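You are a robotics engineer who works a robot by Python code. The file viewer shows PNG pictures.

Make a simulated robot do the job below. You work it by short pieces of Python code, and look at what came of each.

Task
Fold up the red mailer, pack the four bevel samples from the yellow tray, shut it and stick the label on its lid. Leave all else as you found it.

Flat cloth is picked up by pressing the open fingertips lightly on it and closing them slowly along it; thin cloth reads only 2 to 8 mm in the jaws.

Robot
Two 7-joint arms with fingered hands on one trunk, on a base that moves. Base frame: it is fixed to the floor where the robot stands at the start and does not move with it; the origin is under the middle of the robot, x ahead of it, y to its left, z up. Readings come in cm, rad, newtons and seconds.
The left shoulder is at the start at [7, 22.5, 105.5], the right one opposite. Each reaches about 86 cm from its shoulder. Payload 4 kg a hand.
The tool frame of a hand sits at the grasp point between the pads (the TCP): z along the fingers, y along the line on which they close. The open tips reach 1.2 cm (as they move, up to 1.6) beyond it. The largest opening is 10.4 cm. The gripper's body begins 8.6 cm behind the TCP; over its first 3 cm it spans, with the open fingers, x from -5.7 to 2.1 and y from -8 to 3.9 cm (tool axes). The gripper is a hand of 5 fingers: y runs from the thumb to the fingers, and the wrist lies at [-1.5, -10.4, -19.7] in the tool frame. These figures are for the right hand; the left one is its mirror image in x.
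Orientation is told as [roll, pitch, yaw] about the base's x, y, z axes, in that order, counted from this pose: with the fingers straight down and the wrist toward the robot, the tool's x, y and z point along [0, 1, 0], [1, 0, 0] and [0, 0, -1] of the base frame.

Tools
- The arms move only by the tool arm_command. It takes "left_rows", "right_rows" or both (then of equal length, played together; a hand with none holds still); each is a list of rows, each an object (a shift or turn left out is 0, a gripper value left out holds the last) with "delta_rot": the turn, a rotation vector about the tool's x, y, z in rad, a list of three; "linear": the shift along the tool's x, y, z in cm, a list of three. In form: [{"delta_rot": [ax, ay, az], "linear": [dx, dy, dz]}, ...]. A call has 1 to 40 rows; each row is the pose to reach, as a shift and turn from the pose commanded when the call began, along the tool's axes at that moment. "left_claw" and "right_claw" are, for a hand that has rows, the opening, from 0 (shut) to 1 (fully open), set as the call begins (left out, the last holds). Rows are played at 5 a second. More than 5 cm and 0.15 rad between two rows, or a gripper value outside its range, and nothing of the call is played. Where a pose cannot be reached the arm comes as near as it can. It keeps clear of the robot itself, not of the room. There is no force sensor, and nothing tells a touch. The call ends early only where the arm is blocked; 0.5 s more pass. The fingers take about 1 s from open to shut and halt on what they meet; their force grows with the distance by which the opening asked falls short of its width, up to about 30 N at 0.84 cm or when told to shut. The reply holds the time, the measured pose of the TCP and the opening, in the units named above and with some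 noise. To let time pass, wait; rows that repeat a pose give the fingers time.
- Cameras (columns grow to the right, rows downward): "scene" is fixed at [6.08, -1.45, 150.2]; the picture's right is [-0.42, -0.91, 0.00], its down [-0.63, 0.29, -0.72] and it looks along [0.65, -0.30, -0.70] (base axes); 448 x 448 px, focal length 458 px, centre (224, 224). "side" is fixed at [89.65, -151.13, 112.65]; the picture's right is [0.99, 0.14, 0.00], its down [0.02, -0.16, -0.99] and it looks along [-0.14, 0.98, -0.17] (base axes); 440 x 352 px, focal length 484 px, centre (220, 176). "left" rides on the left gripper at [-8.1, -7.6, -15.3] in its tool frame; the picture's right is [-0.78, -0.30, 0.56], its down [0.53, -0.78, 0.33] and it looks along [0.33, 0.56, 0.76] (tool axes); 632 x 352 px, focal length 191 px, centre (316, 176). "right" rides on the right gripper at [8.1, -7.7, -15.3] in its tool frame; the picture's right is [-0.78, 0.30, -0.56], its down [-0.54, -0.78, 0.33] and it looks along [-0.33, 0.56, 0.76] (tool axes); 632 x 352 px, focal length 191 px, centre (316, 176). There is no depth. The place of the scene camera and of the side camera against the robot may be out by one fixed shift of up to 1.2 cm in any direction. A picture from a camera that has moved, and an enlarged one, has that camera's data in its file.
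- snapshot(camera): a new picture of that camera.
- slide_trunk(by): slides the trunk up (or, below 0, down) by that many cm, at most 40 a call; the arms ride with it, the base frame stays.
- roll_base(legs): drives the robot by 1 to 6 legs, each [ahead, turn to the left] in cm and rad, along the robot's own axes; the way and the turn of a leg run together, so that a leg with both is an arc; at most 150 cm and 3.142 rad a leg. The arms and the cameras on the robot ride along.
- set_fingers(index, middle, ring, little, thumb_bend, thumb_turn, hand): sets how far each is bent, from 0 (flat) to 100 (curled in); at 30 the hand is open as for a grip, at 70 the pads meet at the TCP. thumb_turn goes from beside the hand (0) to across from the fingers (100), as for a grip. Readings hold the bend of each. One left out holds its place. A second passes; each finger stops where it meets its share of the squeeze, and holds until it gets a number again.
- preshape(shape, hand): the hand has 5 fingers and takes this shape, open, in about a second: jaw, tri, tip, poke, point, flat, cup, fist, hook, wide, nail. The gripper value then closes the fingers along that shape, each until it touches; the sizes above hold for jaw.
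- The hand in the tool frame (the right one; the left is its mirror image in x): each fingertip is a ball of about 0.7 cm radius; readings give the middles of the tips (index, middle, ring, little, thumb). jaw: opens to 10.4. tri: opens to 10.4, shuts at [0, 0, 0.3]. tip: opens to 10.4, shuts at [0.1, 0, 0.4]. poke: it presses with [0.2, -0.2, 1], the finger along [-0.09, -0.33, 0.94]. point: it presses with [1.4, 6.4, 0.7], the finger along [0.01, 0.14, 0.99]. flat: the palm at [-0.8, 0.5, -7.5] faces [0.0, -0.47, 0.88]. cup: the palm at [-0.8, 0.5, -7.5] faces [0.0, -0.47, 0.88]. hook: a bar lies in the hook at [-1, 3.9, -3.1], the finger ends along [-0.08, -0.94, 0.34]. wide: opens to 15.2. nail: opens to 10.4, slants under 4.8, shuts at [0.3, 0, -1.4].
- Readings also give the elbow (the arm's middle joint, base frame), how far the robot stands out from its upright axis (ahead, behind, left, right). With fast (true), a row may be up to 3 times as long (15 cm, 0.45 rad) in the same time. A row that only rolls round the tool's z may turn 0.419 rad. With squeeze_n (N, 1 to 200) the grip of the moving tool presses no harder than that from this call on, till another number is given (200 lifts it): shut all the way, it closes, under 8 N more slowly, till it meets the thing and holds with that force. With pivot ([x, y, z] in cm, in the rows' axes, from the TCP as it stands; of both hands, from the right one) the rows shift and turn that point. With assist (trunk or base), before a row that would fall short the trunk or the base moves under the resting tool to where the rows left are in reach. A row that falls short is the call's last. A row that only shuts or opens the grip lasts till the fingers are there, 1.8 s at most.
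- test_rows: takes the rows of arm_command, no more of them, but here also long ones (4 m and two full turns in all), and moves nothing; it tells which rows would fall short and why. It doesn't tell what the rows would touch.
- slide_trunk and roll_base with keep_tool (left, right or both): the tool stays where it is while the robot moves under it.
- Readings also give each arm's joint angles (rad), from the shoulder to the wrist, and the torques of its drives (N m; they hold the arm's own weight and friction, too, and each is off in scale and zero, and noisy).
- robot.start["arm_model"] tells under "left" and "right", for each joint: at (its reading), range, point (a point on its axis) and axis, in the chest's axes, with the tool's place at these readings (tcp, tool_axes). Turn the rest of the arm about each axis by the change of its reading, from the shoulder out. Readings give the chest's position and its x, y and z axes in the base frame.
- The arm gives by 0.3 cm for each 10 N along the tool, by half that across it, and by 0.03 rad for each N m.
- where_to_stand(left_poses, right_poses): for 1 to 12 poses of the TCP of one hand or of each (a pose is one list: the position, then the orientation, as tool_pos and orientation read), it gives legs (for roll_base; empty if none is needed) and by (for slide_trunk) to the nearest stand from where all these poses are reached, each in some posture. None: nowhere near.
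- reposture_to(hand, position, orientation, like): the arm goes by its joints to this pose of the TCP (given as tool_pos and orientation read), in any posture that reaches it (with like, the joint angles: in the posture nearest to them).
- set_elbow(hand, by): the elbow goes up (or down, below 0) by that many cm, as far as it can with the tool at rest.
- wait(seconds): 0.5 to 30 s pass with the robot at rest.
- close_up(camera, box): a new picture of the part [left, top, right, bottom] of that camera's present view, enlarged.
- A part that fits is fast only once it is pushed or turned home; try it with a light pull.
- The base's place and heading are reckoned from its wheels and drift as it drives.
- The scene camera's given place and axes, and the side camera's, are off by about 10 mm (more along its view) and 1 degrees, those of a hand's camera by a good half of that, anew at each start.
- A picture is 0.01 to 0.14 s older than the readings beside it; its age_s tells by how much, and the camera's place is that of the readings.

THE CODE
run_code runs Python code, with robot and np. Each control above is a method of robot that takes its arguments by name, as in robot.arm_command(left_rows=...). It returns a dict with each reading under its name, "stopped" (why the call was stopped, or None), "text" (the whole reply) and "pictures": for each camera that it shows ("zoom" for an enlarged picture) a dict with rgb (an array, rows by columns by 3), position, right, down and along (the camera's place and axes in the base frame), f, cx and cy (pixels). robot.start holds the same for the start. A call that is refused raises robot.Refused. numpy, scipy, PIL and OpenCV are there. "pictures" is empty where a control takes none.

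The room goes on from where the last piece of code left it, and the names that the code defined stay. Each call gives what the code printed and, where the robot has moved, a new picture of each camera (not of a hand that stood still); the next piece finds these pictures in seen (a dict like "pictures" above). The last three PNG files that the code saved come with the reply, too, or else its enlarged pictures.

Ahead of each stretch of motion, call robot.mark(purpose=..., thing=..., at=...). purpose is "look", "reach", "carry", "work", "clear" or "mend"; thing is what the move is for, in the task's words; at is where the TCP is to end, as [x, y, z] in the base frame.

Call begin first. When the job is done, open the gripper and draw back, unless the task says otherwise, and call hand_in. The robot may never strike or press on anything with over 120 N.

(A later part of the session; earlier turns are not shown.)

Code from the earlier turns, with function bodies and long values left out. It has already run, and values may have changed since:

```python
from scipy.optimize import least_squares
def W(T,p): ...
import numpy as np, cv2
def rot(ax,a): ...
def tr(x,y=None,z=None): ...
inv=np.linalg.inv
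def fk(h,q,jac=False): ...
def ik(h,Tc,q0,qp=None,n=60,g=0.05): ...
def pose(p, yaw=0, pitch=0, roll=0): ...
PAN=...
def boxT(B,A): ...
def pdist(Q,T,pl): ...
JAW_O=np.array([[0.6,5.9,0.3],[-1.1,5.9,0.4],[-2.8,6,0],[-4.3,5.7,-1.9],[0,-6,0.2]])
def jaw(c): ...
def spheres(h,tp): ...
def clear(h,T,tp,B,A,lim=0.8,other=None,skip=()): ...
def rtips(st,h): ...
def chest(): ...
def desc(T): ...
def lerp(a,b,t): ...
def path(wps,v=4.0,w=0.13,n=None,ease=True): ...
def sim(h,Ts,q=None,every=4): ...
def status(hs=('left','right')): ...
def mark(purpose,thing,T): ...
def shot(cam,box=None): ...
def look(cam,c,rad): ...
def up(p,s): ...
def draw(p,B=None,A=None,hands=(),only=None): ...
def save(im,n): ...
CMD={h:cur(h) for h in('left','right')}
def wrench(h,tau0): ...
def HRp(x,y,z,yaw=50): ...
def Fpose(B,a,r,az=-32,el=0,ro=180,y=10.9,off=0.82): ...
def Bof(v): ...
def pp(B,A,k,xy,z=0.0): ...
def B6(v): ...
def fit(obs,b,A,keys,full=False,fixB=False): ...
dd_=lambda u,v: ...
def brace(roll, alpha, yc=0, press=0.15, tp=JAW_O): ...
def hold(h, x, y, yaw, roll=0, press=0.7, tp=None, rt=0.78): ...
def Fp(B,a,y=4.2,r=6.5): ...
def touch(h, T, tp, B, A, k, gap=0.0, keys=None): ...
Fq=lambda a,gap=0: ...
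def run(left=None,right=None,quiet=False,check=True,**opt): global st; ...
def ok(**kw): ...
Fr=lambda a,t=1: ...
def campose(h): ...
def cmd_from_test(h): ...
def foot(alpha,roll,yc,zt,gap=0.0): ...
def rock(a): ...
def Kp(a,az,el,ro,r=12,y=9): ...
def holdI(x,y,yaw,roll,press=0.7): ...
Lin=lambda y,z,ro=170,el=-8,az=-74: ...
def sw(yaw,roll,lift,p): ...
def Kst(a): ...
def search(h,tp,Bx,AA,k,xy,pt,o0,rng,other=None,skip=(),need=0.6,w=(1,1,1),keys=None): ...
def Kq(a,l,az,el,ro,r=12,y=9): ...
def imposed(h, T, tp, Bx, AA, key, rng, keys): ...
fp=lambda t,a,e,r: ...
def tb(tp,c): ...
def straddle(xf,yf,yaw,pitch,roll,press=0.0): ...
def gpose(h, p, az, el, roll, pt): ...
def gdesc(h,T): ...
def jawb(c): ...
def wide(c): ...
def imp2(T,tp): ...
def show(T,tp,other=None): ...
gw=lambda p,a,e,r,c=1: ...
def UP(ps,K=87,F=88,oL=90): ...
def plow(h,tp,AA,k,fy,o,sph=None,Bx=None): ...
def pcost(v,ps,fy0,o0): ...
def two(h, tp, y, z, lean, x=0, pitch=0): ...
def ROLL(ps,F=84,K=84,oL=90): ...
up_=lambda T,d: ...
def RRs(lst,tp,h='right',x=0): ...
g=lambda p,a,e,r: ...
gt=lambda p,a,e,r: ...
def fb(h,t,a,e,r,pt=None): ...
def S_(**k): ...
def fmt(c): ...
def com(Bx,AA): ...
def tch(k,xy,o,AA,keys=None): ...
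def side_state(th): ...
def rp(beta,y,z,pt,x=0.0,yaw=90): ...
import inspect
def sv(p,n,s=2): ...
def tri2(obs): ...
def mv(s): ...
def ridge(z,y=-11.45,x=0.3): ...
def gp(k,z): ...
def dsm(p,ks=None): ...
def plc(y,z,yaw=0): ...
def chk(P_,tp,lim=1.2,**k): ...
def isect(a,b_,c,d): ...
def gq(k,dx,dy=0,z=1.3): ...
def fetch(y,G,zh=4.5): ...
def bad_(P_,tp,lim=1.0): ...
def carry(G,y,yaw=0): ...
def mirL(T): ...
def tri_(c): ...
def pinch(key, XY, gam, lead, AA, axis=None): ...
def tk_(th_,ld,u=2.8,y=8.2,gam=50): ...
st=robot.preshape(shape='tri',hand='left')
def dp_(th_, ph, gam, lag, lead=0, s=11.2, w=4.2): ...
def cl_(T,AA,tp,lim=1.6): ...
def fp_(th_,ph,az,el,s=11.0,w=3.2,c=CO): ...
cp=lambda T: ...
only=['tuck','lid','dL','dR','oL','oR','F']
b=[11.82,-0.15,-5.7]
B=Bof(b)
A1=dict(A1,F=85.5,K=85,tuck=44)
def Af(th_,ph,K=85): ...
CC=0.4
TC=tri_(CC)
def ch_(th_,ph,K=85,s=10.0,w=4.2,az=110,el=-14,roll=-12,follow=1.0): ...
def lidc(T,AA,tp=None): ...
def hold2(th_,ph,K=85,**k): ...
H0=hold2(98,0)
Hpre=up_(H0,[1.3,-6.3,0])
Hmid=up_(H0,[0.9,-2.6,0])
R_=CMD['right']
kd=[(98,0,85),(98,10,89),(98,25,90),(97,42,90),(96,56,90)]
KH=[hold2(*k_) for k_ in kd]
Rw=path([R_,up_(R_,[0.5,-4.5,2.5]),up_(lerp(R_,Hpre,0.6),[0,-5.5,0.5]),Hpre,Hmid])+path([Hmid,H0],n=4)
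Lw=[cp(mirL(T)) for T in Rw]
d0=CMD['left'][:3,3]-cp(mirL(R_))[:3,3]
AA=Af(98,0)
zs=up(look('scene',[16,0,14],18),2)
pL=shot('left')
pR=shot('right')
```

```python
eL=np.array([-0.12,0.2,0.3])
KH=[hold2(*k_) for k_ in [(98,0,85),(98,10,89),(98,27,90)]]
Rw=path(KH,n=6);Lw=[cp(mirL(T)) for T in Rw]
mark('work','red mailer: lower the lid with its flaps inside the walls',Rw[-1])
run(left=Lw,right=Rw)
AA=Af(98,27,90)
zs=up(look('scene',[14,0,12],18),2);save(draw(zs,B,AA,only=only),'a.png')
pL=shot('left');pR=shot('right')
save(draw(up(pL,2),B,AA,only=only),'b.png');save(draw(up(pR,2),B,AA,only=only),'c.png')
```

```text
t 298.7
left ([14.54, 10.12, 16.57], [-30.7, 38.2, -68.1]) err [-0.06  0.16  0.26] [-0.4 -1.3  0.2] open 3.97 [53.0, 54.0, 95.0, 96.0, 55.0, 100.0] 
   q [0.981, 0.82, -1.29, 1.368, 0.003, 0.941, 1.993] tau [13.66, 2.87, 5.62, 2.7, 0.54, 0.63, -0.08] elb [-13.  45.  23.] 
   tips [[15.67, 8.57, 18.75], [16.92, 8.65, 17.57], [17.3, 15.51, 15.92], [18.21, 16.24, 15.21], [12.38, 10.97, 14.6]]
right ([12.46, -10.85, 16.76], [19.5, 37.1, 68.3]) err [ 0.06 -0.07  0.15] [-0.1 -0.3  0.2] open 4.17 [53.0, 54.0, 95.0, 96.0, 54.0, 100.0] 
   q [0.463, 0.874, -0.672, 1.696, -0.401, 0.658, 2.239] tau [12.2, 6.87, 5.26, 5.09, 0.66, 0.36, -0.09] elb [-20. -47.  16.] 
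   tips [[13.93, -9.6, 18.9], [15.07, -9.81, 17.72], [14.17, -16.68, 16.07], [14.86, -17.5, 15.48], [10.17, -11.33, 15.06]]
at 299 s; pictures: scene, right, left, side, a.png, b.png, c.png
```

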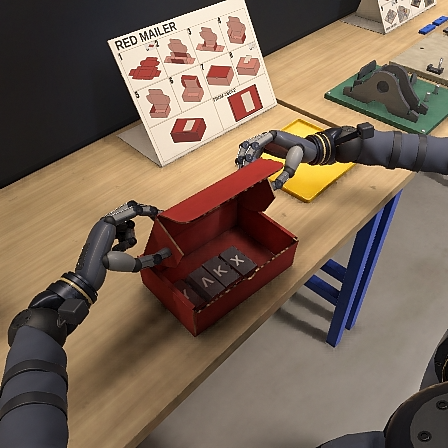

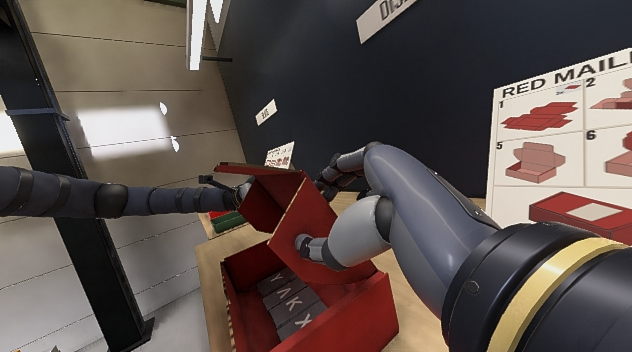

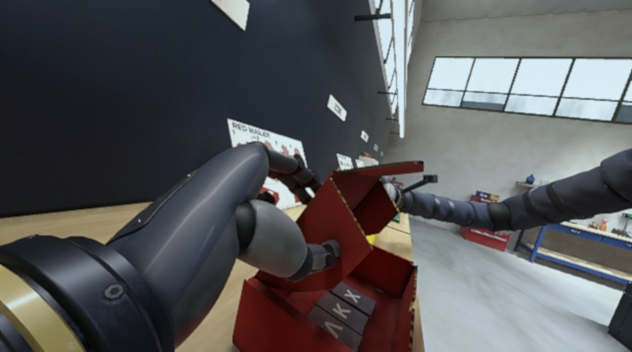

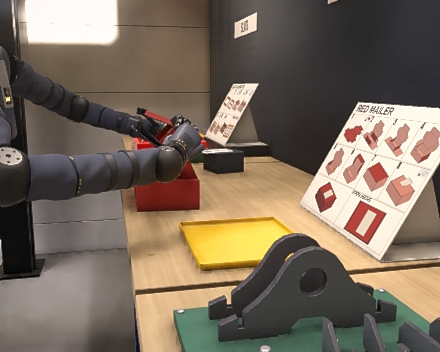

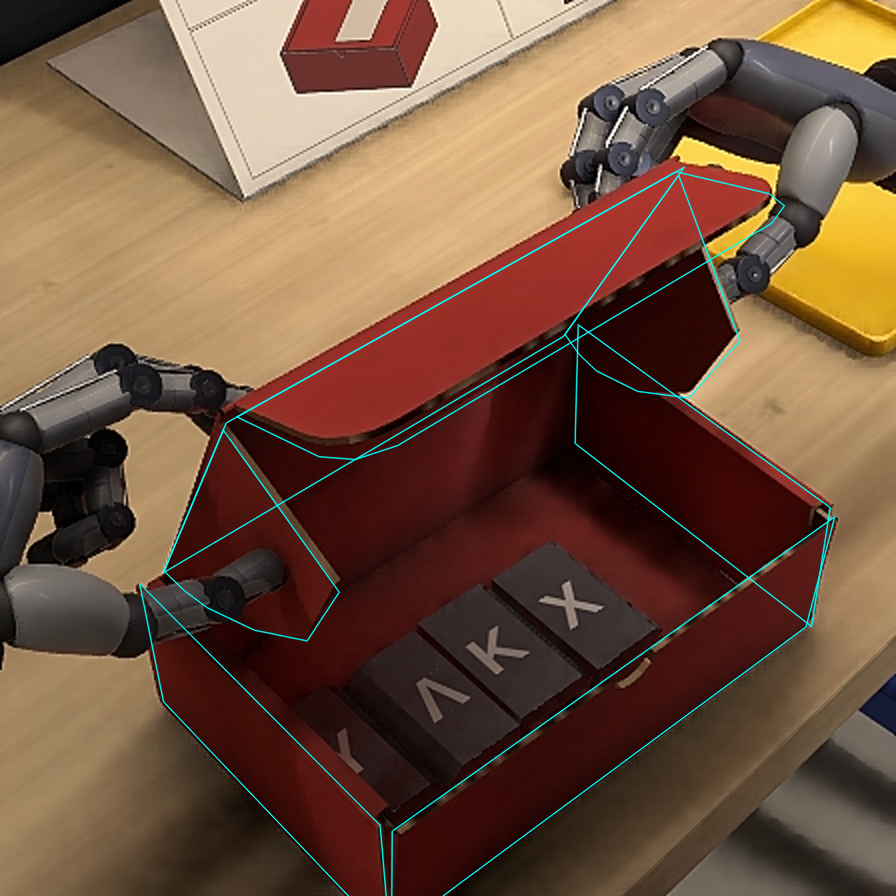

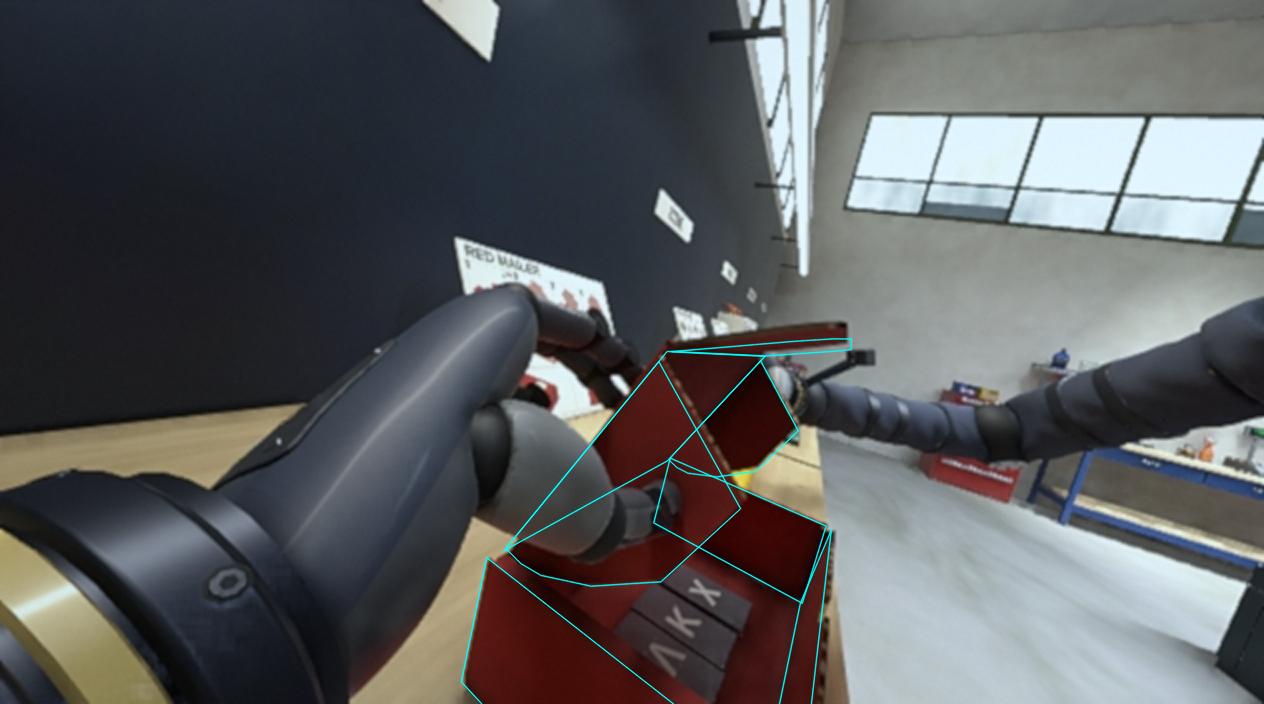

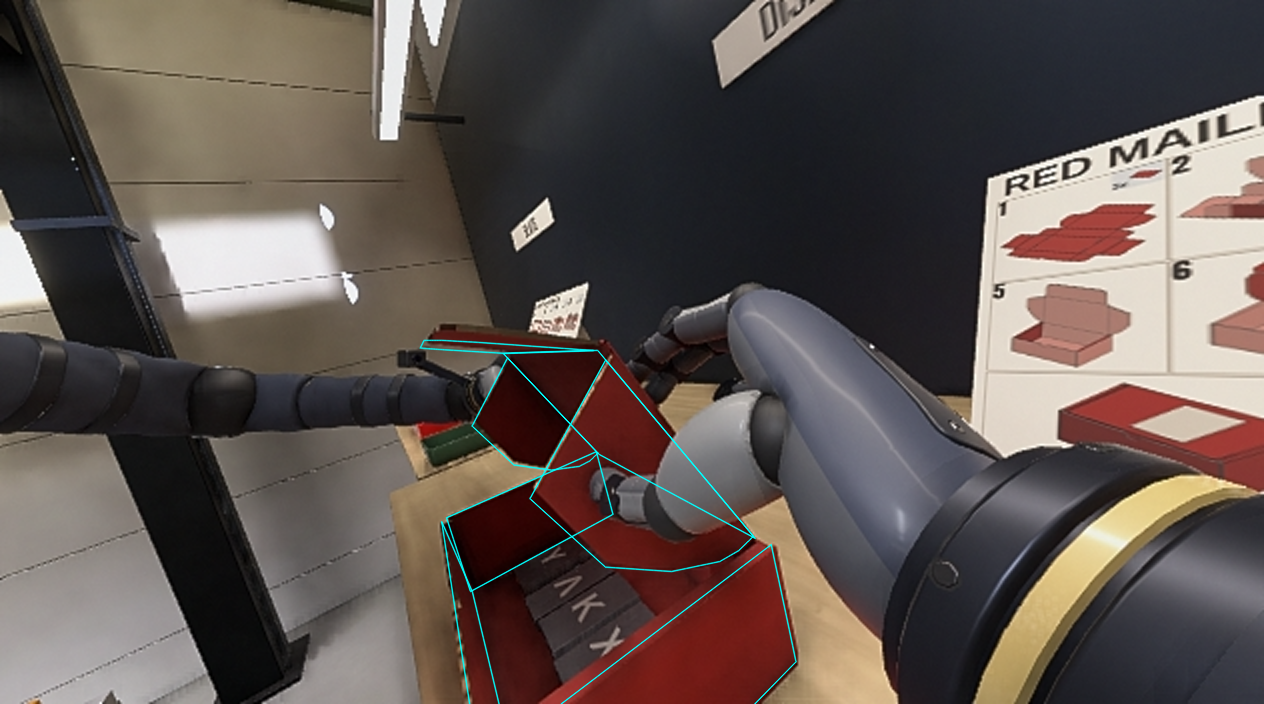

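```python
KH=[hold2(*k_) for k_ in [(98,27,90),(97,42,90),(96,57,90)]]
Rw=path(KH,n=6);Lw=[cp(mirL(T)) for T in Rw]
mark('work','red mailer: lower the lid with its flaps inside the walls',Rw[-1])
run(left=Lw,right=Rw)
AA=Af(96,57,90)
zs=up(look('scene',[12,0,10],18),2);save(draw(zs,B,AA,only=only),'a.png')
pL=shot('left');pR=shot('right')
save(draw(up(pL,2),B,AA,only=only),'b.png');save(draw(up(pR,2),B,AA,only=only),'c.png')
```

```text
t 300.5
left ([10.88, 10.51, 12.24], [-51.9, 63.0, -41.2]) err [-0.14  0.05  0.12] [-0.6 -0.9  0.2] open 4.18 [54.0, 54.0, 95.0, 96.0, 53.0, 100.0] 
   q [0.799, 0.799, -1.173, 1.349, -0.01, 1.126, 1.414] tau [13.09, 4.16, 5.63, 3.0, 0.63, 0.25, -0.14] elb [-15.  45.  19.] 
   tips [[10.78, 9.2, 14.74], [12.45, 9.14, 14.36], [13.66, 15.92, 12.75], [14.81, 16.62, 12.54], [10.13, 11.27, 9.52]]
right ([8.84, -10.62, 12.47], [39.9, 62.1, 42.1]) err [ 0.05 -0.06  0.05] [ 0.1 -0.1  0.1] open 3.46 [56.0, 59.0, 98.0, 99.0, 56.0, 100.0] 
   q [0.244, 0.742, -0.478, 1.667, -0.452, 0.883, 1.656] tau [9.79, 7.72, 5.02, 5.7, 0.68, -0.02, -0.1] elb [-24. -44.  11.] 
   tips [[8.99, -9.31, 14.79], [10.55, -9.83, 14.08], [10.45, -16.8, 13.1], [11.42, -17.68, 12.97], [7.94, -11.1, 10.37]]
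at 300 s; pictures: scene, right, left, side, a.png, b.png, c.png
```

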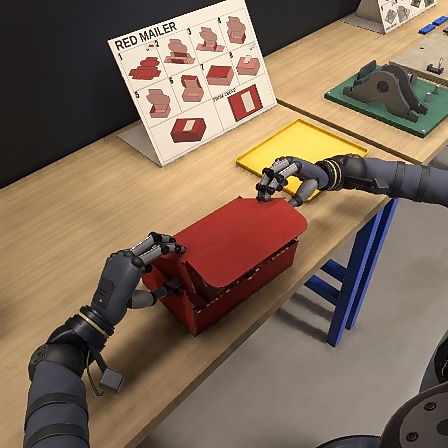

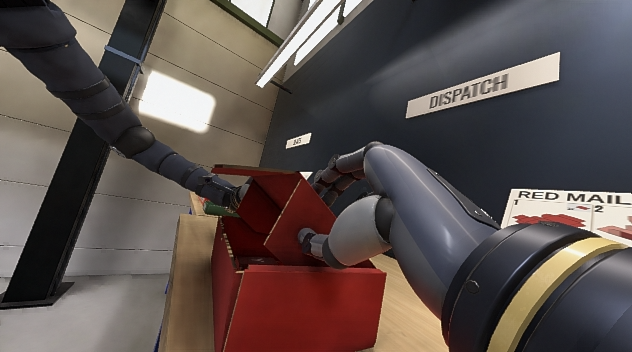

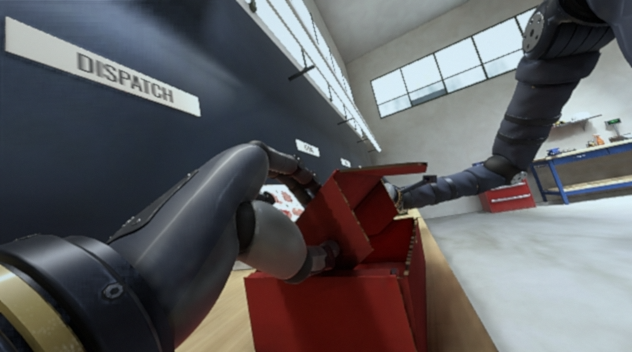

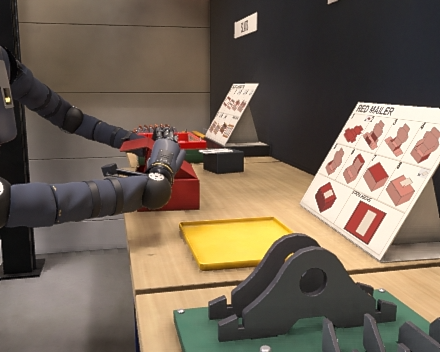

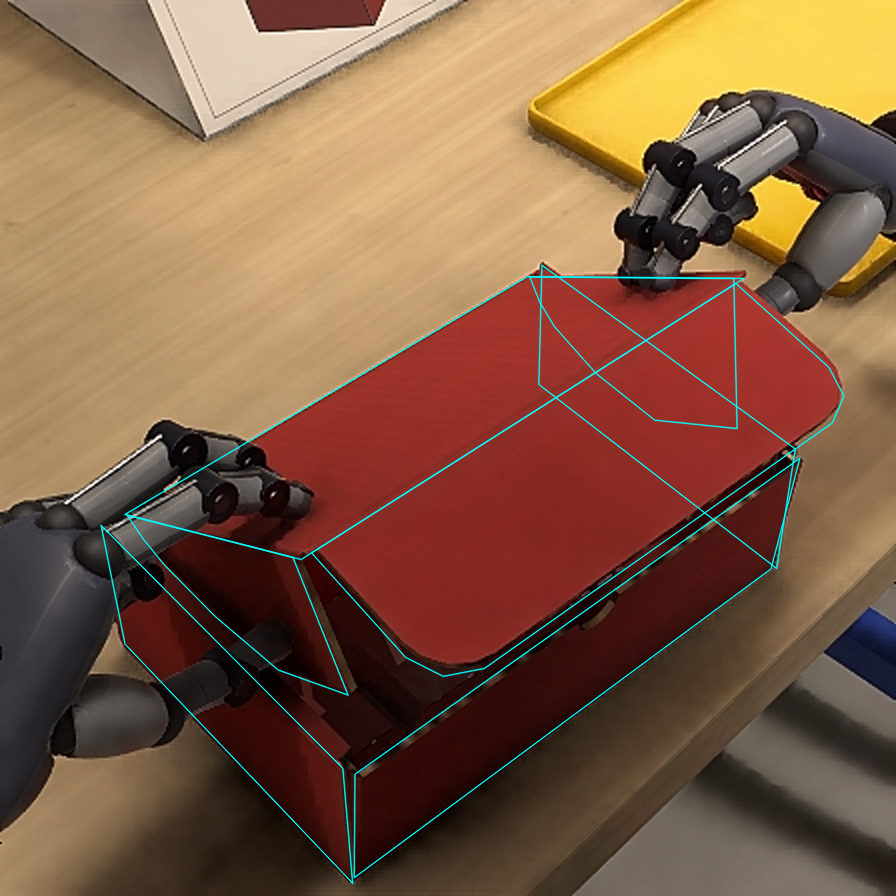

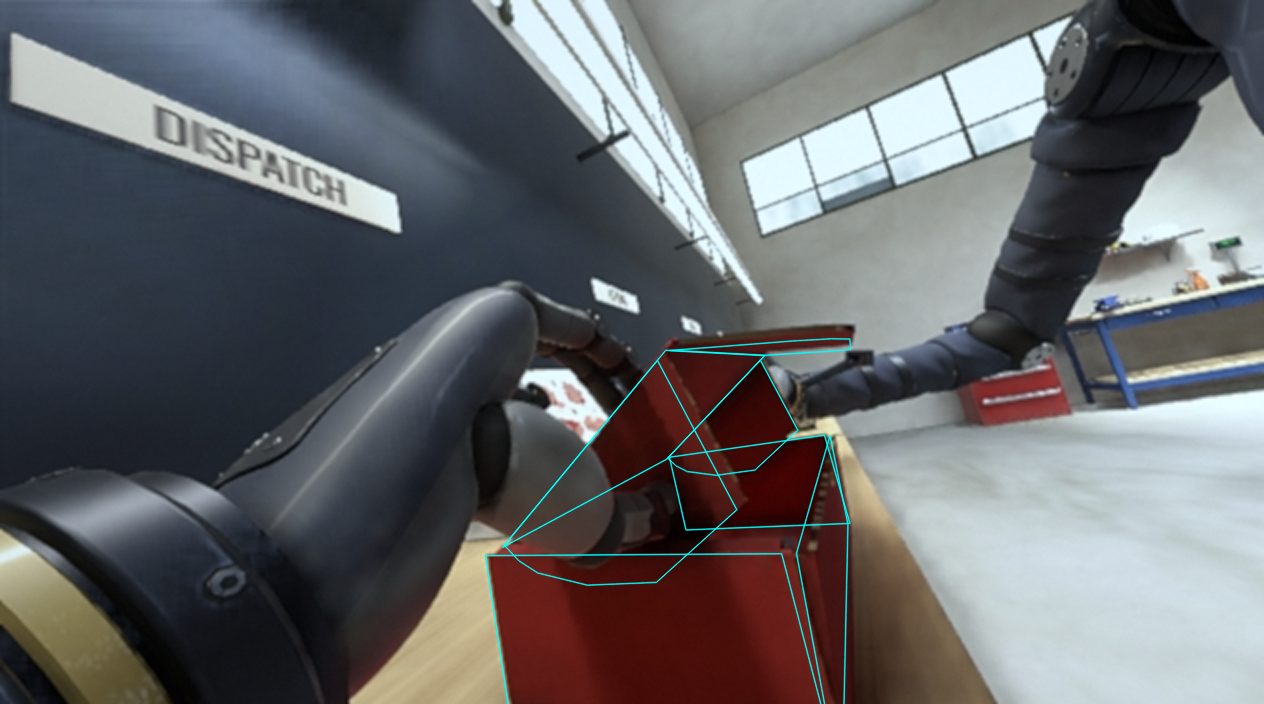

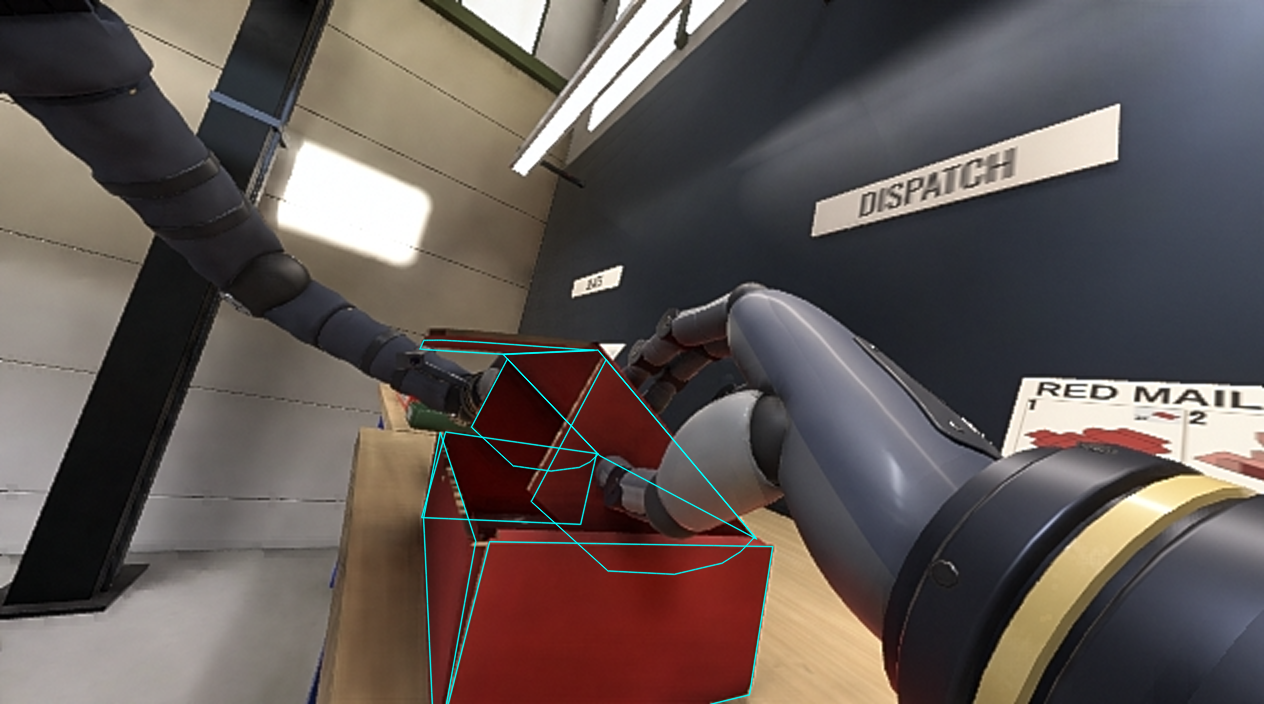

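```python
def At_(tk,ph,K=88): return dict(Af(87.5,ph,K),tuck=tk)
def thp(tk,ph,u=4.7,y=-8.6,K=88): return W(boxT(np.eye(4),At_(tk,ph,K))['tuck'],[30.2+u,y,-0.8])
kt=[(42,56),(70,57),(104,59),(103,68)]
res_=[]
for c in (0.5,0.7,0.9):
  tp=tri_(c)
  for az in (40,60,75,90):
    for el in (-15,-30,-50):
      for r0,r1 in ((-10,-35),(-25,-45),(-40,-40),(-40,-55),(-55,-55)):
        m=9
        for i,(tk,ph) in enumerate(kt):
            T=gpose('right',thp(tk,ph),az,el,r0+(r1-r0)*min(1,i/2),tp[4]);AA=At_(tk,ph)
            C_,Rr_,N_=spheres('right',tp);P=W(T,C_);Ts=boxT(B,AA);N_=np.array(N_)
            for k in ('lid','tuck','dR','oR','sR','F'):
                d=pdist(P,Ts[k],PAN[k][3])-Rr_
                if k=='tuck': d=np.where(N_=='thumb2',d+1.5,np.where(N_=='thumb1',d+0.9,d))
                m=min(m,d.min())
            m=min(m,(P[:,2]-Rr_).min())
        res_.append((round(m,2),c,az,el,r0,r1))
res_.sort(reverse=True);print(res_[:25])
print(gdesc('right',CMD['right']),gdesc('left',CMD['left']))
```

```text
[(np.float64(0.5), 0.9, 75, -15, -10, -35), (np.float64(0.5), 0.9, 75, -15, -25, -45), (np.float64(0.5), 0.9, 75, -15, -40, -40), (np.float64(0.5), 0.9, 75, -15, -40, -55), (np.float64(0.5), 0.9, 75, -15, -55, -55), (np.float64(0.5), 0.9, 75, -30, -10, -35), (np.float64(0.5), 0.9, 75, -30, -25, -45), (np.float64(0.5), 0.9, 75, -30, -40, -40), (np.float64(0.5), 0.9, 60, -15, -10, -35), (np.float64(0.5), 0.9, 60, -30, -10, -35), (np.float64(0.5), 0.9, 60, -30, -25, -45), (np.float64(0.5), 0.9, 60, -30, -40, -40), (np.float64(0.5), 0.9, 60, -30, -40, -55), (np.float64(0.5), 0.9, 60, -30, -55, -55), (np.float64(0.5), 0.9, 60, -50, -10, -35), (np.float64(0.5), 0.9, 60, -50, -25, -45), (np.float64(0.5), 0.9, 60, -50, -40, -40), (np.float64(0.5), 0.9, 40, -30, -10, -35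), (np.float64(0.5), 0.9, 40, -30, -25, -45), (np.float64(0.5), 0.9, 40, -30, -40, -40), (np.float64(0.5), 0.9, 40, -30, -40, -55), (np.float64(0.5), 0.9, 40, -30, -55, -55), (np.float64(0.5), 0.9, 40, -50, -10, -35), (np.float64(0.5), 0.9, 40, -50, -25, -45), (np.float64(0.5), 0.9, 40, -50, -40, -40)]
[ 91.2 -20.5 -70.4] [-91.2 -20.5 -70.4]
at 300 s; pictures: none, as the robot has not moved
```

```python
res_=[]
for c in (0.7,0.9):
  tp=tri_(c)
  for az in (20,35,50,60):
    for el in (-20,-35,-50):
      for r0,r1 in ((-20,-22),(-25,-35),(-40,-40),(-35,-55)):
        m=9
        for i,(tk,ph) in enumerate(kt[:3]+[(103,66)]):
            T=gpose('right',thp(tk,ph,y=-2.5),az,el,r0+(r1-r0)*min(1,i/2),tp[4]);AA=At_(tk,ph)
            C_,Rr_,N_=spheres('right',tp);P=W(T,C_);Ts=boxT(B,AA);N_=np.array(N_)
            for k in ('lid','tuck','dR','oR','sR','F'):
                d=pdist(P,Ts[k],PAN[k][3])-Rr_
                if k in('tuck','F','lid'): d=np.where(N_=='thumb2',d+2.5,np.where(N_=='thumb1',d+1.5,d))
                m=min(m,d.min())
            m=min(m,(P[:,2]-Rr_).min())
        f_=T[:3,:3].T@B[:3,:3]@np.array([-0.97,0,0.22])
        res_.append((float(round(m,2)),c,az,el,r0,r1,f_.round(2).tolist(),W(T,[-1.5,-10.4,-19.7]).round(0).tolist()))
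res_.sort(reverse=True)
for r in res_[:30]:print(r)
```

```text
(0.81, 0.7, 20, -20, -35, -55, [0.21, -0.28, -0.93], [-16.0, -5.0, 11.0])
(0.7, 0.9, 20, -20, -35, -55, [0.21, -0.28, -0.93], [-16.0, -5.0, 12.0])
(0.44, 0.9, 20, -20, -25, -35, [0.1, -0.33, -0.93], [-16.0, -4.0, 12.0])
(0.42, 0.9, 20, -20, -40, -40, [0.13, -0.32, -0.93], [-16.0, -4.0, 12.0])
(0.33, 0.7, 20, -20, -40, -40, [0.13, -0.32, -0.93], [-16.0, -3.0, 11.0])
(0.15, 0.9, 60, -50, -35, -55, [0.56, -0.67, -0.48], [-7.0, -14.0, 21.0])
(0.13, 0.9, 20, -35, -35, -55, [0.08, -0.47, -0.87], [-15.0, -5.0, 17.0])
(0.04, 0.7, 20, -35, -40, -40, [-0.05, -0.47, -0.87], [-15.0, -3.0, 17.0])
(0.0, 0.9, 20, -20, -20, -22, [0.03, -0.35, -0.93], [-16.0, -3.0, 13.0])
(-0.08, 0.9, 50, -50, -35, -55, [0.42, -0.7, -0.57], [-9.0, -12.0, 21.0])
(-0.1, 0.7, 20, -35, -35, -55, [0.08, -0.47, -0.87], [-15.0, -5.0, 16.0])
(-0.25, 0.9, 20, -35, -20, -22, [-0.19, -0.44, -0.87], [-14.0, -2.0, 18.0])
(-0.26, 0.7, 20, -20, -25, -35, [0.1, -0.33, -0.93], [-16.0, -3.0, 12.0])
(-0.29, 0.9, 20, -50, -35, -55, [-0.05, -0.65, -0.75], [-12.0, -4.0, 21.0])
(-0.3, 0.9, 20, -35, -25, -35, [-0.09, -0.47, -0.87], [-15.0, -3.0, 17.0])
(-0.39, 0.7, 20, -35, -25, -35, [-0.09, -0.47, -0.87], [-15.0, -3.0, 17.0])
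(-0.47, 0.9, 60, -35, -35, -55, [0.63, -0.56, -0.52], [-8.0, -17.0, 17.0])
(-0.47, 0.9, 20, -35, -40, -40, [-0.05, -0.47, -0.87], [-15.0, -4.0, 17.0])
(-0.47, 0.9, 20, -50, -20, -22, [-0.39, -0.52, -0.75], [-12.0, -2.0, 23.0])
(-0.5, 0.9, 35, -50, -35, -55, [0.19, -0.7, -0.68], [-11.0, -9.0, 21.0])
(-0.53, 0.7, 20, -50, -35, -55, [-0.05, -0.65, -0.75], [-13.0, -4.0, 21.0])
(-0.63, 0.9, 60, -50, -40, -40, [0.36, -0.79, -0.48], [-8.0, -13.0, 22.0])
(-0.63, 0.9, 35, -35, -35, -55, [0.3, -0.54, -0.78], [-13.0, -10.0, 17.0])
(-0.65, 0.9, 35, -20, -35, -55, [0.42, -0.37, -0.82], [-14.0, -10.0, 12.0])
(-0.65, 0.7, 35, -20, -35, -55, [0.42, -0.37, -0.82], [-15.0, -10.0, 11.0])
(-0.69, 0.7, 60, -50, -35, -55, [0.56, -0.67, -0.48], [-8.0, -15.0, 21.0])
(-0.78, 0.7, 20, -35, -20, -22, [-0.19, -0.44, -0.87], [-15.0, -2.0, 18.0])
(-0.8, 0.9, 35, -20, -40, -40, [0.31, -0.47, -0.82], [-15.0, -9.0, 12.0])
(-0.8, 0.7, 20, -50, -25, -35, [-0.27, -0.59, -0.75], [-13.0, -2.0, 22.0])
(-0.81, 0.9, 60, -35, -40, -40, [0.46, -0.71, -0.52], [-9.0, -16.0, 17.0])
at 300 s; pictures: none, as the robot has not moved
```

```python
from scipy.optimize import brentq
CJ=0.75;TJ=jaw(CJ)
def cp_(tk,ph,h=0.85,u=4.7,y=1.0,K=88,pitch=None):
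    p=thp(tk,ph,u,y,K);Li=inv(boxT(np.eye(4),At_(tk,ph,K))['lid'])
    def mk(pt):T=pose([0,0,0],0,pt,0);return tr(p-T[:3,:3]@TJ[4])@T
    if pitch is None:pitch=brentq(lambda pt:-W(Li@mk(pt),TJ[:3])[:,2].max()-h,-50,60)
    return B@mk(pitch)
kk=[(42,56,3.0),(58,56,2.2),(75,57,1.7),(90,58,1.3),(104,59,0.85),(103,67,0.85)]
KT=[cp_(*k_) for k_ in kk]
LT=rtips(st,'left');Lh=up_(CMD['left'],[0,0.5,0]);oL_=('left',Lh,LT)
for k_,T in zip(kk,KT):print(k_,desc(T),fmt(clear('right',T,TJ,B,At_(*k_[:2]),2.0,other=oL_)))
Th=up_(KT[0],[-0.3,0,2.0])
R_=CMD['right']
Rw=path([R_,up_(R_,[-0.3,-3.0,1.0]),up_(lerp(R_,Th,0.25),[0,-5.5,4.5]),up_(lerp(R_,Th,0.65),[0,-2,4]),Th])
for T in Rw:print(desc(T),fmt(clear('right',T,tri_(0.4),B,At_(42,56),2.0,other=oL_)))
print(fmt(clear('right',Th,JAW_O,B,At_(42,56),3.0,other=oL_)))
sim('right',Rw+path(KT),every=4)
```

```text
(42, 56, 3.0) ([7.42, 1.29, 16.74], [-5.7, 3.7, 0.0]) {'tuck': ('thumb2', -0.1)}
(58, 56, 2.2) ([7.54, 1.28, 15.56], [-5.7, 5.4, 0.0]) {'lid': ('middle2', 1.38), 'tuck': ('thumb2', -0.1)}
(75, 57, 1.7) ([7.95, 1.24, 14.23], [-5.7, 8.5, -0.0]) {'lid': ('middle2', 0.88), 'tuck': ('thumb2', -0.1)}
(90, 58, 1.3) ([8.65, 1.17, 13.06], [-5.7, 9.2, 0.0]) {'lid': ('middle2', 0.48), 'tuck': ('thumb2', -0.1)}
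(104, 59, 0.85) ([9.57, 1.08, 11.96], [-5.7, 7.1, 0.0]) {'lid': ('middle2', 0.03), 'tuck': ('thumb2', -0.1)}
(103, 67, 0.85) ([9.01, 1.14, 10.52], [-5.7, 15.2, 0.0]) {'F': ('thumb2', 0.74), 'lid': ('middle2', 0.03), 'tuck': ('thumb2', -0.1)}
([8.45, -12.33, 12.86], [40.0, 61.9, 42.0]) {'lid': ('index2', 0.02), 'tuck': ('index2', 1.68), 'dR': ('index2', 0.02), 'oR': ('thumb2', 1.86), 'sR': ('thumb2', 1.86)}
([8.03, -13.48, 14.8], [38.8, 59.9, 41.1]) {'lid': ('index2', 1.77), 'dR': ('index2', 1.77)}
([7.94, -13.38, 16.39], [36.0, 54.9, 39.0]) {}
([7.88, -13.25, 17.59], [33.2, 50.0, 36.7]) {}
([7.82, -13.07, 18.48], [30.3, 45.2, 34.2]) {}
([7.75, -12.42, 19.08], [27.4, 40.4, 31.6]) {'lid': ('thumb2', 1.89)}
([7.7, -11.09, 19.6], [24.4, 35.8, 29.0]) {'lid': ('thumb2', 1.27), 'tuck': ('thumb2', 1.55), 'dR': ('thumb2', 1.69)}
([7.64, -9.35, 20.02], [21.2, 31.3, 26.2]) {'lid': ('thumb2', 1.55), 'tuck': ('thumb2', 1.48)}
([7.59, -7.46, 20.33], [18.0, 27.0, 23.2]) {}
([7.54, -5.66, 20.5], [14.8, 22.7, 20.0]) {}
([7.47, -4.16, 20.51], [11.5, 18.6, 16.5]) {}
([7.39, -2.8, 20.35], [8.0, 14.7, 13.0]) {}
([7.32, -1.5, 20.03], [4.1, 11.1, 9.3]) {}
([7.23, -0.26, 19.57], [0.1, 7.8, 5.5]) {}
([7.16, 0.75, 19.08], [-3.5, 5.2, 2.1]) {}
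([7.12, 1.32, 18.74], [-5.7, 3.7, -0.0]) {'tuck': ('thumb2', 1.76)}
{'tuck': ('thumb2', 2.04)}
0 [ 0.23  0.78 -0.45  1.67 -0.43  0.91  1.66] 0.0 elb [-24. -45.  12.] wr [  5. -34.  10.]
4 [ 0.32  1.19 -0.6   2.13 -0.54  0.24  2.07] 0.0 elb [-26. -53.  23.] wr [ -2. -33.  22.]
8 [ 1.9   1.04 -2.11  2.42  0.18 -0.67  1.94] 0.0 elb [-14. -50.  40.] wr [ -6. -22.  31.]
12 [ 2.08  0.47 -2.01  2.29  0.88 -1.2   2.04] 0.0 elb [ -5. -36.  49.] wr [-6. -7. 37.]
16 [ 2.02  0.17 -2.03  2.07  1.09 -1.37  2.12] 0.0 elb [ -2. -26.  49.] wr [-5.  1. 34.]
20 [ 1.92  0.07 -2.17  2.07  0.83 -1.45  2.32] 0.0 elb [ -1. -23.  46.] wr [-6.  1. 27.]
at 300 s; pictures: none, as the robot has not moved
```

```python
def cp_(tk,ph,h=0.85,u=4.7,y=0.0,K=88,pitch=None,yaw=15):
    p=thp(tk,ph,u,y,K);Li=inv(boxT(np.eye(4),At_(tk,ph,K))['lid'])
    def mk(pt):T=rot('y',-pt)@pose([0,0,0],yaw,0,0);return tr(p-T[:3,:3]@TJ[4])@T
    if pitch is None:pitch=brentq(lambda pt:-W(Li@mk(pt),TJ[:3])[:,2].max()-h,-50,60)
    return B@mk(pitch)
KT=[cp_(*k_) for k_ in kk]
for k_,T in zip(kk,KT):print(k_,desc(T),fmt(clear('right',T,TJ,B,At_(*k_[:2]),2.0,other=oL_)))
Th=up_(KT[0],[-0.3,0,2.0])
for dx in (0,5,8):
    Rw=path([R_,up_(R_,[0,-1.5,0.5]),up_(lerp(R_,Th,0.12),[dx*0.4,-5.0,2.5]),up_(lerp(R_,Th,0.55),[dx,-7,3.0]),up_(lerp(R_,Th,0.9),[dx*0.6,-3,1.5]),Th])
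    print(dx,len(Rw),[(desc(T)[0],fmt(c)) for T in Rw[2:] for c in [clear('right',T,tri_(0.4),B,At_(42,56),1.2,other=oL_)] if c])
    sim('right',Rw+path(KT),every=5)
```

```text
(42, 56, 3.0) ([7.26, 1.53, 16.88], [9.4, 5.4, -1.5]) {'tuck': ('thumb2', -0.1)}
(58, 56, 2.2) ([7.38, 1.52, 15.7], [9.4, 7.1, -1.9]) {'lid': ('index2', 1.38), 'tuck': ('thumb2', -0.1)}
(75, 57, 1.7) ([7.77, 1.48, 14.38], [9.6, 10.4, -2.8]) {'lid': ('index2', 0.88), 'tuck': ('thumb2', -0.1)}
(90, 58, 1.3) ([8.47, 1.41, 13.2], [9.6, 11.1, -3.0]) {'lid': ('index2', 0.48), 'tuck': ('thumb2', -0.1)}
(104, 59, 0.85) ([9.41, 1.31, 12.1], [9.5, 8.7, -2.4]) {'lid': ('index2', 0.03), 'tuck': ('thumb2', -0.1)}
(103, 67, 0.85) ([8.83, 1.37, 10.63], [10.0, 16.5, -4.6]) {'F': ('thumb2', 0.74), 'lid': ('index2', 0.03), 'tuck': ('thumb2', -0.1)}
0 14 []
0 [ 0.23  0.78 -0.45  1.67 -0.43  0.9   1.67] 0.0 elb [-24. -45.  12.] wr [  5. -34.  10.]
5 [ 1.37  1.34 -1.72  2.25 -0.73 -0.06  2.42] 0.0 elb [-22. -54.  33.] wr [ -3. -31.  25.]
10 [ 2.41  0.48 -2.46  2.39  0.56 -0.75  2.2 ] 0.0 elb [-11. -37.  57.] wr [ -6. -14.  36.]
15 [ 2.34 -0.08 -2.41  2.14  0.91 -0.9   2.36] 0.0 elb [ -7. -18.  57.] wr [-6. -1. 31.]
18 [ 2.22 -0.15 -2.46  2.13  0.75 -1.06  2.5 ] 0.0 elb [ -5. -16.  54.] wr [-7. -1. 27.]
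5 14 []
0 [ 0.23  0.78 -0.45  1.67 -0.43  0.9   1.67] 0.0 elb [-24. -45.  12.] wr [  5. -34.  10.]
5 [ 1.35  1.25 -1.65  2.11 -1.03  0.01  2.75] 0.0 elb [-19. -53.  33.] wr [  1. -31.  26.]
7 [ 2.24  0.92 -2.57  2.22 -0.3  -0.35  2.42] 0.35 elb [-14. -48.  47.] wr [ -0. -26.  31.]
8 [ 2.31  0.78 -2.57  2.25  0.06 -0.46  2.24] 0.37 elb [-12. -45.  51.] wr [ -1. -22.  33.]
10 [ 2.45  0.37 -2.55  2.25  0.55 -0.61  2.26] 0.0 elb [-11. -33.  58.] wr [ -2. -14.  36.]
15 [ 2.43 -0.2  -2.49  2.14  0.9  -0.78  2.49] 0.0 elb [-10. -15.  59.] wr [-6. -1. 31.]
18 [ 2.31 -0.26 -2.52  2.13  0.75 -0.97  2.62] 0.0 elb [ -8. -13.  55.] wr [-7. -1. 27.]
8 14 []
0 [ 0.23  0.78 -0.45  1.67 -0.43  0.9   1.67] 0.0 elb [-24. -45.  12.] wr [  5. -34.  10.]
5 [ 1.31  1.2  -1.57  2.01 -1.12  0.06  2.85] 0.0 elb [-18. -53.  32.] wr [  4. -31.  26.]
7 [ 2.24  0.84 -2.57  2.12 -0.36 -0.31  2.55] 0.86 elb [-13. -46.  48.] wr [  3. -25.  31.]
8 [ 2.31  0.71 -2.57  2.16  0.07 -0.41  2.29] 0.89 elb [-11. -43.  52.] wr [  2. -22.  33.]
10 [ 2.45  0.31 -2.57  2.17  0.62 -0.56  2.24] 0.01 elb [-10. -32.  59.] wr [ -0. -13.  36.]
15 [ 2.44 -0.2  -2.49  2.14  0.9  -0.77  2.5 ] 0.0 elb [-10. -15.  59.] wr [-6. -1. 31.]
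18 [ 2.31 -0.26 -2.53  2.13  0.75 -0.96  2.63] 0.0 elb [ -8. -13.  56.] wr [-7. -1. 27.]
at 300 s; pictures: none, as the robot has not moved
```

```python
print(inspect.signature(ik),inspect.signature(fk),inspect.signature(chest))
q0=np.array(st['right_joint angles'])
r=fk('right',q0);print(type(r),[np.shape(x) for x in r] if isinstance(r,tuple) else np.shape(r))
r2=ik('right',Th,np.array([0.9,0.45,-1.0,2.15,0.5,-1.6,1.3]));print(r2)
```

```text
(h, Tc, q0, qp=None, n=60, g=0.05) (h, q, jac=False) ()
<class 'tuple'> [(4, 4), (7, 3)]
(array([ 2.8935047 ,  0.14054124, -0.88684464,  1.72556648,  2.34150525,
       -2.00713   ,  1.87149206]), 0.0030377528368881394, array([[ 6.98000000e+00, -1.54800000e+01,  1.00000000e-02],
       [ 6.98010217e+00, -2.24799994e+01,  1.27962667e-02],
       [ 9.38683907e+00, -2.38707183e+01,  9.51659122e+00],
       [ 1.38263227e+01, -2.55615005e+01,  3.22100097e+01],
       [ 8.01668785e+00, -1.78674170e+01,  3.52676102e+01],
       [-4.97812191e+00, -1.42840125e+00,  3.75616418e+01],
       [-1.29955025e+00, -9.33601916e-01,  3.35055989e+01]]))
at 300 s; pictures: none, as the robot has not moved
```

```python
Cc=chest();Er=inv(Cc@fk('right',q0)[0])@CMD['right'];print(desc(Cc@fk('right',q0)[0]),desc(CMD['right']))
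def IKr(T,qs,h='right'):
    q,e,P=ik(h,inv(Cc)@T,np.array(qs,float));return q,e,W(Cc,P)
def FKr(q,h='right'):T,P=fk(h,q);return Cc@T,W(Cc,P)
qa,e,P=IKr(up_(R_,[0,-4.5,2.0]),q0);print(qa.round(2),e,P[3].round())
qb,e,P=IKr(Th,[0.9,0.45,-1.0,2.15,0.5,-1.6,1.3]);print(qb.round(2),e,P[3].round())
for s in np.linspace(0,1,9):
    T,P=FKr(qa*(1-s)+qb*s);print(round(s,2),desc(T),P[3].round(),P[5].round(),fmt(clear('right',T,tri_(0.4),B,At_(42,56),2.0,other=oL_)))
```

```text
([8.67, -10.62, 12.54], [40.1, 62.2, 41.9]) ([8.78, -10.56, 12.42], [40.0, 61.9, 42.0])
[ 0.21  0.84 -0.4   1.68 -0.39  0.94  1.68] 8.204712365601288e-06 [-25. -47.  14.]
[ 1.15  0.25 -1.1   2.13  0.56 -1.97  1.21] 0.00030657163457328276 [ -2. -29.  23.]
0.0 ([8.34, -15.04, 14.42], [40.0, 61.9, 42.0]) [-25. -47.  14.] [  5. -37.  12.] {}
0.12 ([14.91, -11.48, 18.83], [14.8, 62.4, 55.7]) [-22. -45.  13.] [  6. -32.  14.] {}
0.25 ([19.82, -8.41, 22.07], [-2.9, 56.7, 64.0]) [-19. -43.  13.] [  7. -26.  17.] {}
0.38 ([22.73, -5.13, 23.71], [-9.9, 48.1, 63.3]) [-16. -41.  13.] [  7. -21.  21.] {}
0.5 ([23.33, -1.5, 23.83], [-9.8, 38.7, 56.6]) [-12. -38.  14.] [  6. -16.  25.] {}
0.62 ([21.53, 1.96, 22.78], [-5.9, 29.5, 46.0]) [ -9. -36.  15.] [  5. -12.  29.] {}
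0.75 ([17.61, 4.21, 21.1], [-0.3, 20.8, 32.7]) [ -6. -34.  17.] [ 2. -8. 32.] {}
0.88 ([12.39, 4.24, 19.49], [5.3, 12.6, 16.9]) [ -4. -31.  20.] [-1. -4. 35.] {}
1.0 ([6.96, 1.56, 18.88], [9.4, 5.4, -1.5]) [ -2. -29.  23.] [-5. -1. 38.] {'tuck': ('thumb2', 1.82)}
at 300 s; pictures: none, as the robot has not moved
```

```python
qb,e,P=IKr(Th,[1.3,0.35,-1.35,2.13,0.66,-1.8,1.45]);print(qb.round(2),e,P[3].round())
from scipy.interpolate import PchipInterpolator as Pc
pa=up_(R_,[0,-4.5,2.0])[:3,3];pb=Th[:3,3]
pc=Pc([0,0.25,0.55,0.8,1],[pa,[12.5,-13.5,19.0],[15,-8,21.5],[12.5,-2.0,21],pb])
Wp=[]
for s in np.linspace(0,1,9):
    qi=qa*(1-s)+qb*s
    f=lambda v:np.r_[FKr(np.r_[v,qi[4:]])[0][:3,3]-pc(s),(v-qi[:4])*1.0]
    v=least_squares(f,qi[:4]).x;T,P=FKr(np.r_[v,qi[4:]]);Wp.append(T)
    print(round(s,2),v.round(2),desc(T),P[3].round(),P[5].round(),fmt(clear('right',T,tri_(0.4),B,At_(42,56),2.0,other=oL_)))
Rw=path([R_,up_(R_,[0,-1.5,0.4])]+Wp[:-1]+[Th]);print(len(Rw));sim('right',Rw+path(KT),every=3)
```

```text
[ 1.36  0.33 -1.3   2.13  0.73 -1.83  1.4 ] 0.0003961365389396468 [ -1. -31.  29.]
0.0 [ 0.21  0.84 -0.4   1.68] ([8.34, -15.04, 14.42], [40.0, 61.9, 42.0]) [-25. -47.  14.] [  5. -37.  12.] {}
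0.12 [ 0.24  0.96 -0.48  1.84] ([10.72, -14.53, 17.06], [27.6, 57.4, 43.9]) [-25. -49.  17.] [  3. -35.  15.] {}
0.25 [ 0.32  1.05 -0.59  1.99] ([12.52, -13.49, 19.0], [17.4, 51.6, 44.7]) [-24. -51.  19.] [  1. -33.  19.] {}
0.38 [ 0.46  1.06 -0.71  2.11] ([13.94, -11.66, 20.43], [8.2, 45.0, 45.6]) [-22. -51.  21.] [ -0. -29.  22.] {}
0.5 [ 0.64  0.99 -0.83  2.19] ([14.91, -9.05, 21.39], [2.0, 37.4, 45.0]) [-19. -49.  21.] [ -1. -25.  25.] {}
0.62 [ 0.82  0.9  -0.95  2.24] ([14.71, -6.24, 21.44], [0.6, 29.2, 39.7]) [-15. -47.  21.] [ -1. -20.  29.] {}
0.75 [ 1.02  0.76 -1.07  2.25] ([13.25, -3.1, 21.16], [2.6, 21.5, 30.4]) [ -9. -44.  23.] [ -2. -15.  32.] {}
0.88 [ 1.22  0.57 -1.18  2.22] ([10.94, -0.54, 20.48], [5.9, 14.0, 16.7]) [ -4. -39.  26.] [-3. -9. 36.] {}
1.0 [ 1.36  0.33 -1.3   2.13] ([6.96, 1.56, 18.88], [9.4, 5.4, -1.5]) [ -1. -31.  29.] [-5. -1. 38.] {'tuck': ('thumb2', 1.82)}
17
0 [ 0.23  0.78 -0.45  1.67 -0.43  0.91  1.66] 0.0 elb [-24. -45.  12.] wr [  5. -34.  10.]
3 [ 0.19  0.91 -0.39  1.87 -0.41  0.56  1.8 ] 0.0 elb [-26. -48.  15.] wr [  2. -35.  16.]
6 [ 0.59  1.1  -0.87  2.12 -0.41 -0.15  2.08] 0.0 elb [-21. -51.  23.] wr [ -0. -28.  22.]
9 [ 1.23  0.96 -1.41  2.24  0.21 -0.78  1.84] 0.0 elb [-12. -48.  29.] wr [ -1. -19.  29.]
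12 [ 1.49  0.68 -1.49  2.23  0.62 -1.25  1.68] 0.0 elb [ -5. -41.  33.] wr [ -3. -11.  35.]
15 [ 1.62  0.41 -1.55  2.15  0.87 -1.57  1.6 ] 0.0 elb [ -1. -34.  37.] wr [-4. -3. 38.]
18 [ 1.55  0.35 -1.71  2.14  0.65 -1.59  1.67] 0.0 elb [ -0. -32.  35.] wr [-6. -1. 31.]
21 [ 1.5   0.33 -1.81  2.13  0.46 -1.61  1.73] 0.0 elb [ -0. -31.  33.] wr [-7. -1. 27.]
at 300 s; pictures: none, as the robot has not moved
```

```python
mark('reach','red mailer: tuck flap',KT[0])
run(left=[lerp(CMD['left'],Lh,0.5),Lh],right=Rw,right_claw=0.45)
st=robot.preshape(shape='jaw',hand='right');status()
AA=At_(42,56)
zs=up(look('scene',[12,0,12],18),2);save(draw(zs,B,AA,only=only),'a.png')
zd=up(look('side',[10,0,12],15),2);save(draw(zd,B,AA,only=['tuck','lid','oR','dR','F']),'b.png')
pL=shot('left');save(draw(up(pL,2),B,AA,only=only),'c.png')
```

```text
t 304.4
left ([11.02, 11.08, 12.33], [-51.9, 62.8, -41.1]) err [-0.05  0.12  0.21] [-0.4 -0.8  0.3] open 4.09 [54.0, 54.0, 95.0, 96.0, 54.0, 100.0] 
   q [0.801, 0.803, -1.171, 1.339, -0.01, 1.138, 1.417] tau [11.54, 4.3, 5.12, 2.77, 0.51, 0.66, -0.09] elb [-15.  45.  19.] 
   tips [[10.97, 9.73, 14.85], [12.59, 9.71, 14.44], [13.79, 16.49, 12.85], [14.94, 17.19, 12.64], [10.08, 11.85, 9.59]]
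right ([7.04, 1.64, 18.94], [9.2, 5.6, -1.5]) err [0.08 0.09 0.05] [-0.1 -0.2 -0.2] open 4.49 [52.0, 52.0, 95.0, 96.0, 54.0, 100.0] 
   q [1.567, 0.361, -1.496, 2.135, 0.862, -1.684, 1.56] tau [15.39, 1.24, 6.5, 0.86, -0.66, 0.04, -0.01] elb [  0. -32.  36.] 
   tips [[9.84, 2.95, 18.85], [10.2, 1.26, 18.87], [6.13, -0.86, 24.55], [6.13, -1.95, 25.09], [4.01, 1.15, 18.34]]
left ([11.0, 11.05, 12.29], [-52.0, 62.8, -41.1]) err [-0.08  0.09  0.17] [-0.4 -0.8  0.1] open 4.24 [55.0, 54.0, 95.0, 96.0, 53.0, 100.0] 
   q [0.801, 0.803, -1.173, 1.339, -0.01, 1.138, 1.417] tau [12.33, 5.34, 5.25, 2.91, 0.52, 0.47, -0.05] elb [-15.  45.  19.] 
   tips [[10.97, 9.75, 14.96], [12.56, 9.67, 14.4], [13.78, 16.45, 12.81], [14.93, 17.15, 12.6], [10.06, 11.82, 9.55]]
right ([7.04, 1.62, 18.89], [9.1, 5.5, -1.4]) err [0.08 0.06 0.  ] [ 0.1 -0.1 -0.3] open 9.46 [32.0, 31.0, 36.0, 42.0, 35.0, 98.0] 
   q [1.566, 0.361, -1.496, 2.135, 0.862, -1.682, 1.562] tau [15.74, 1.28, 6.84, 0.9, -0.68, -0.06, -0.05] elb [ -0. -32.  36.] 
   tips [[12.55, 3.09, 19.15], [13.02, 1.49, 19.07], [12.45, -0.18, 19.28], [12.22, -2.0, 20.9], [1.33, 0.67, 18.21]]
at 305 s; pictures: scene, right, left, side, a.png, b.png, c.png
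```

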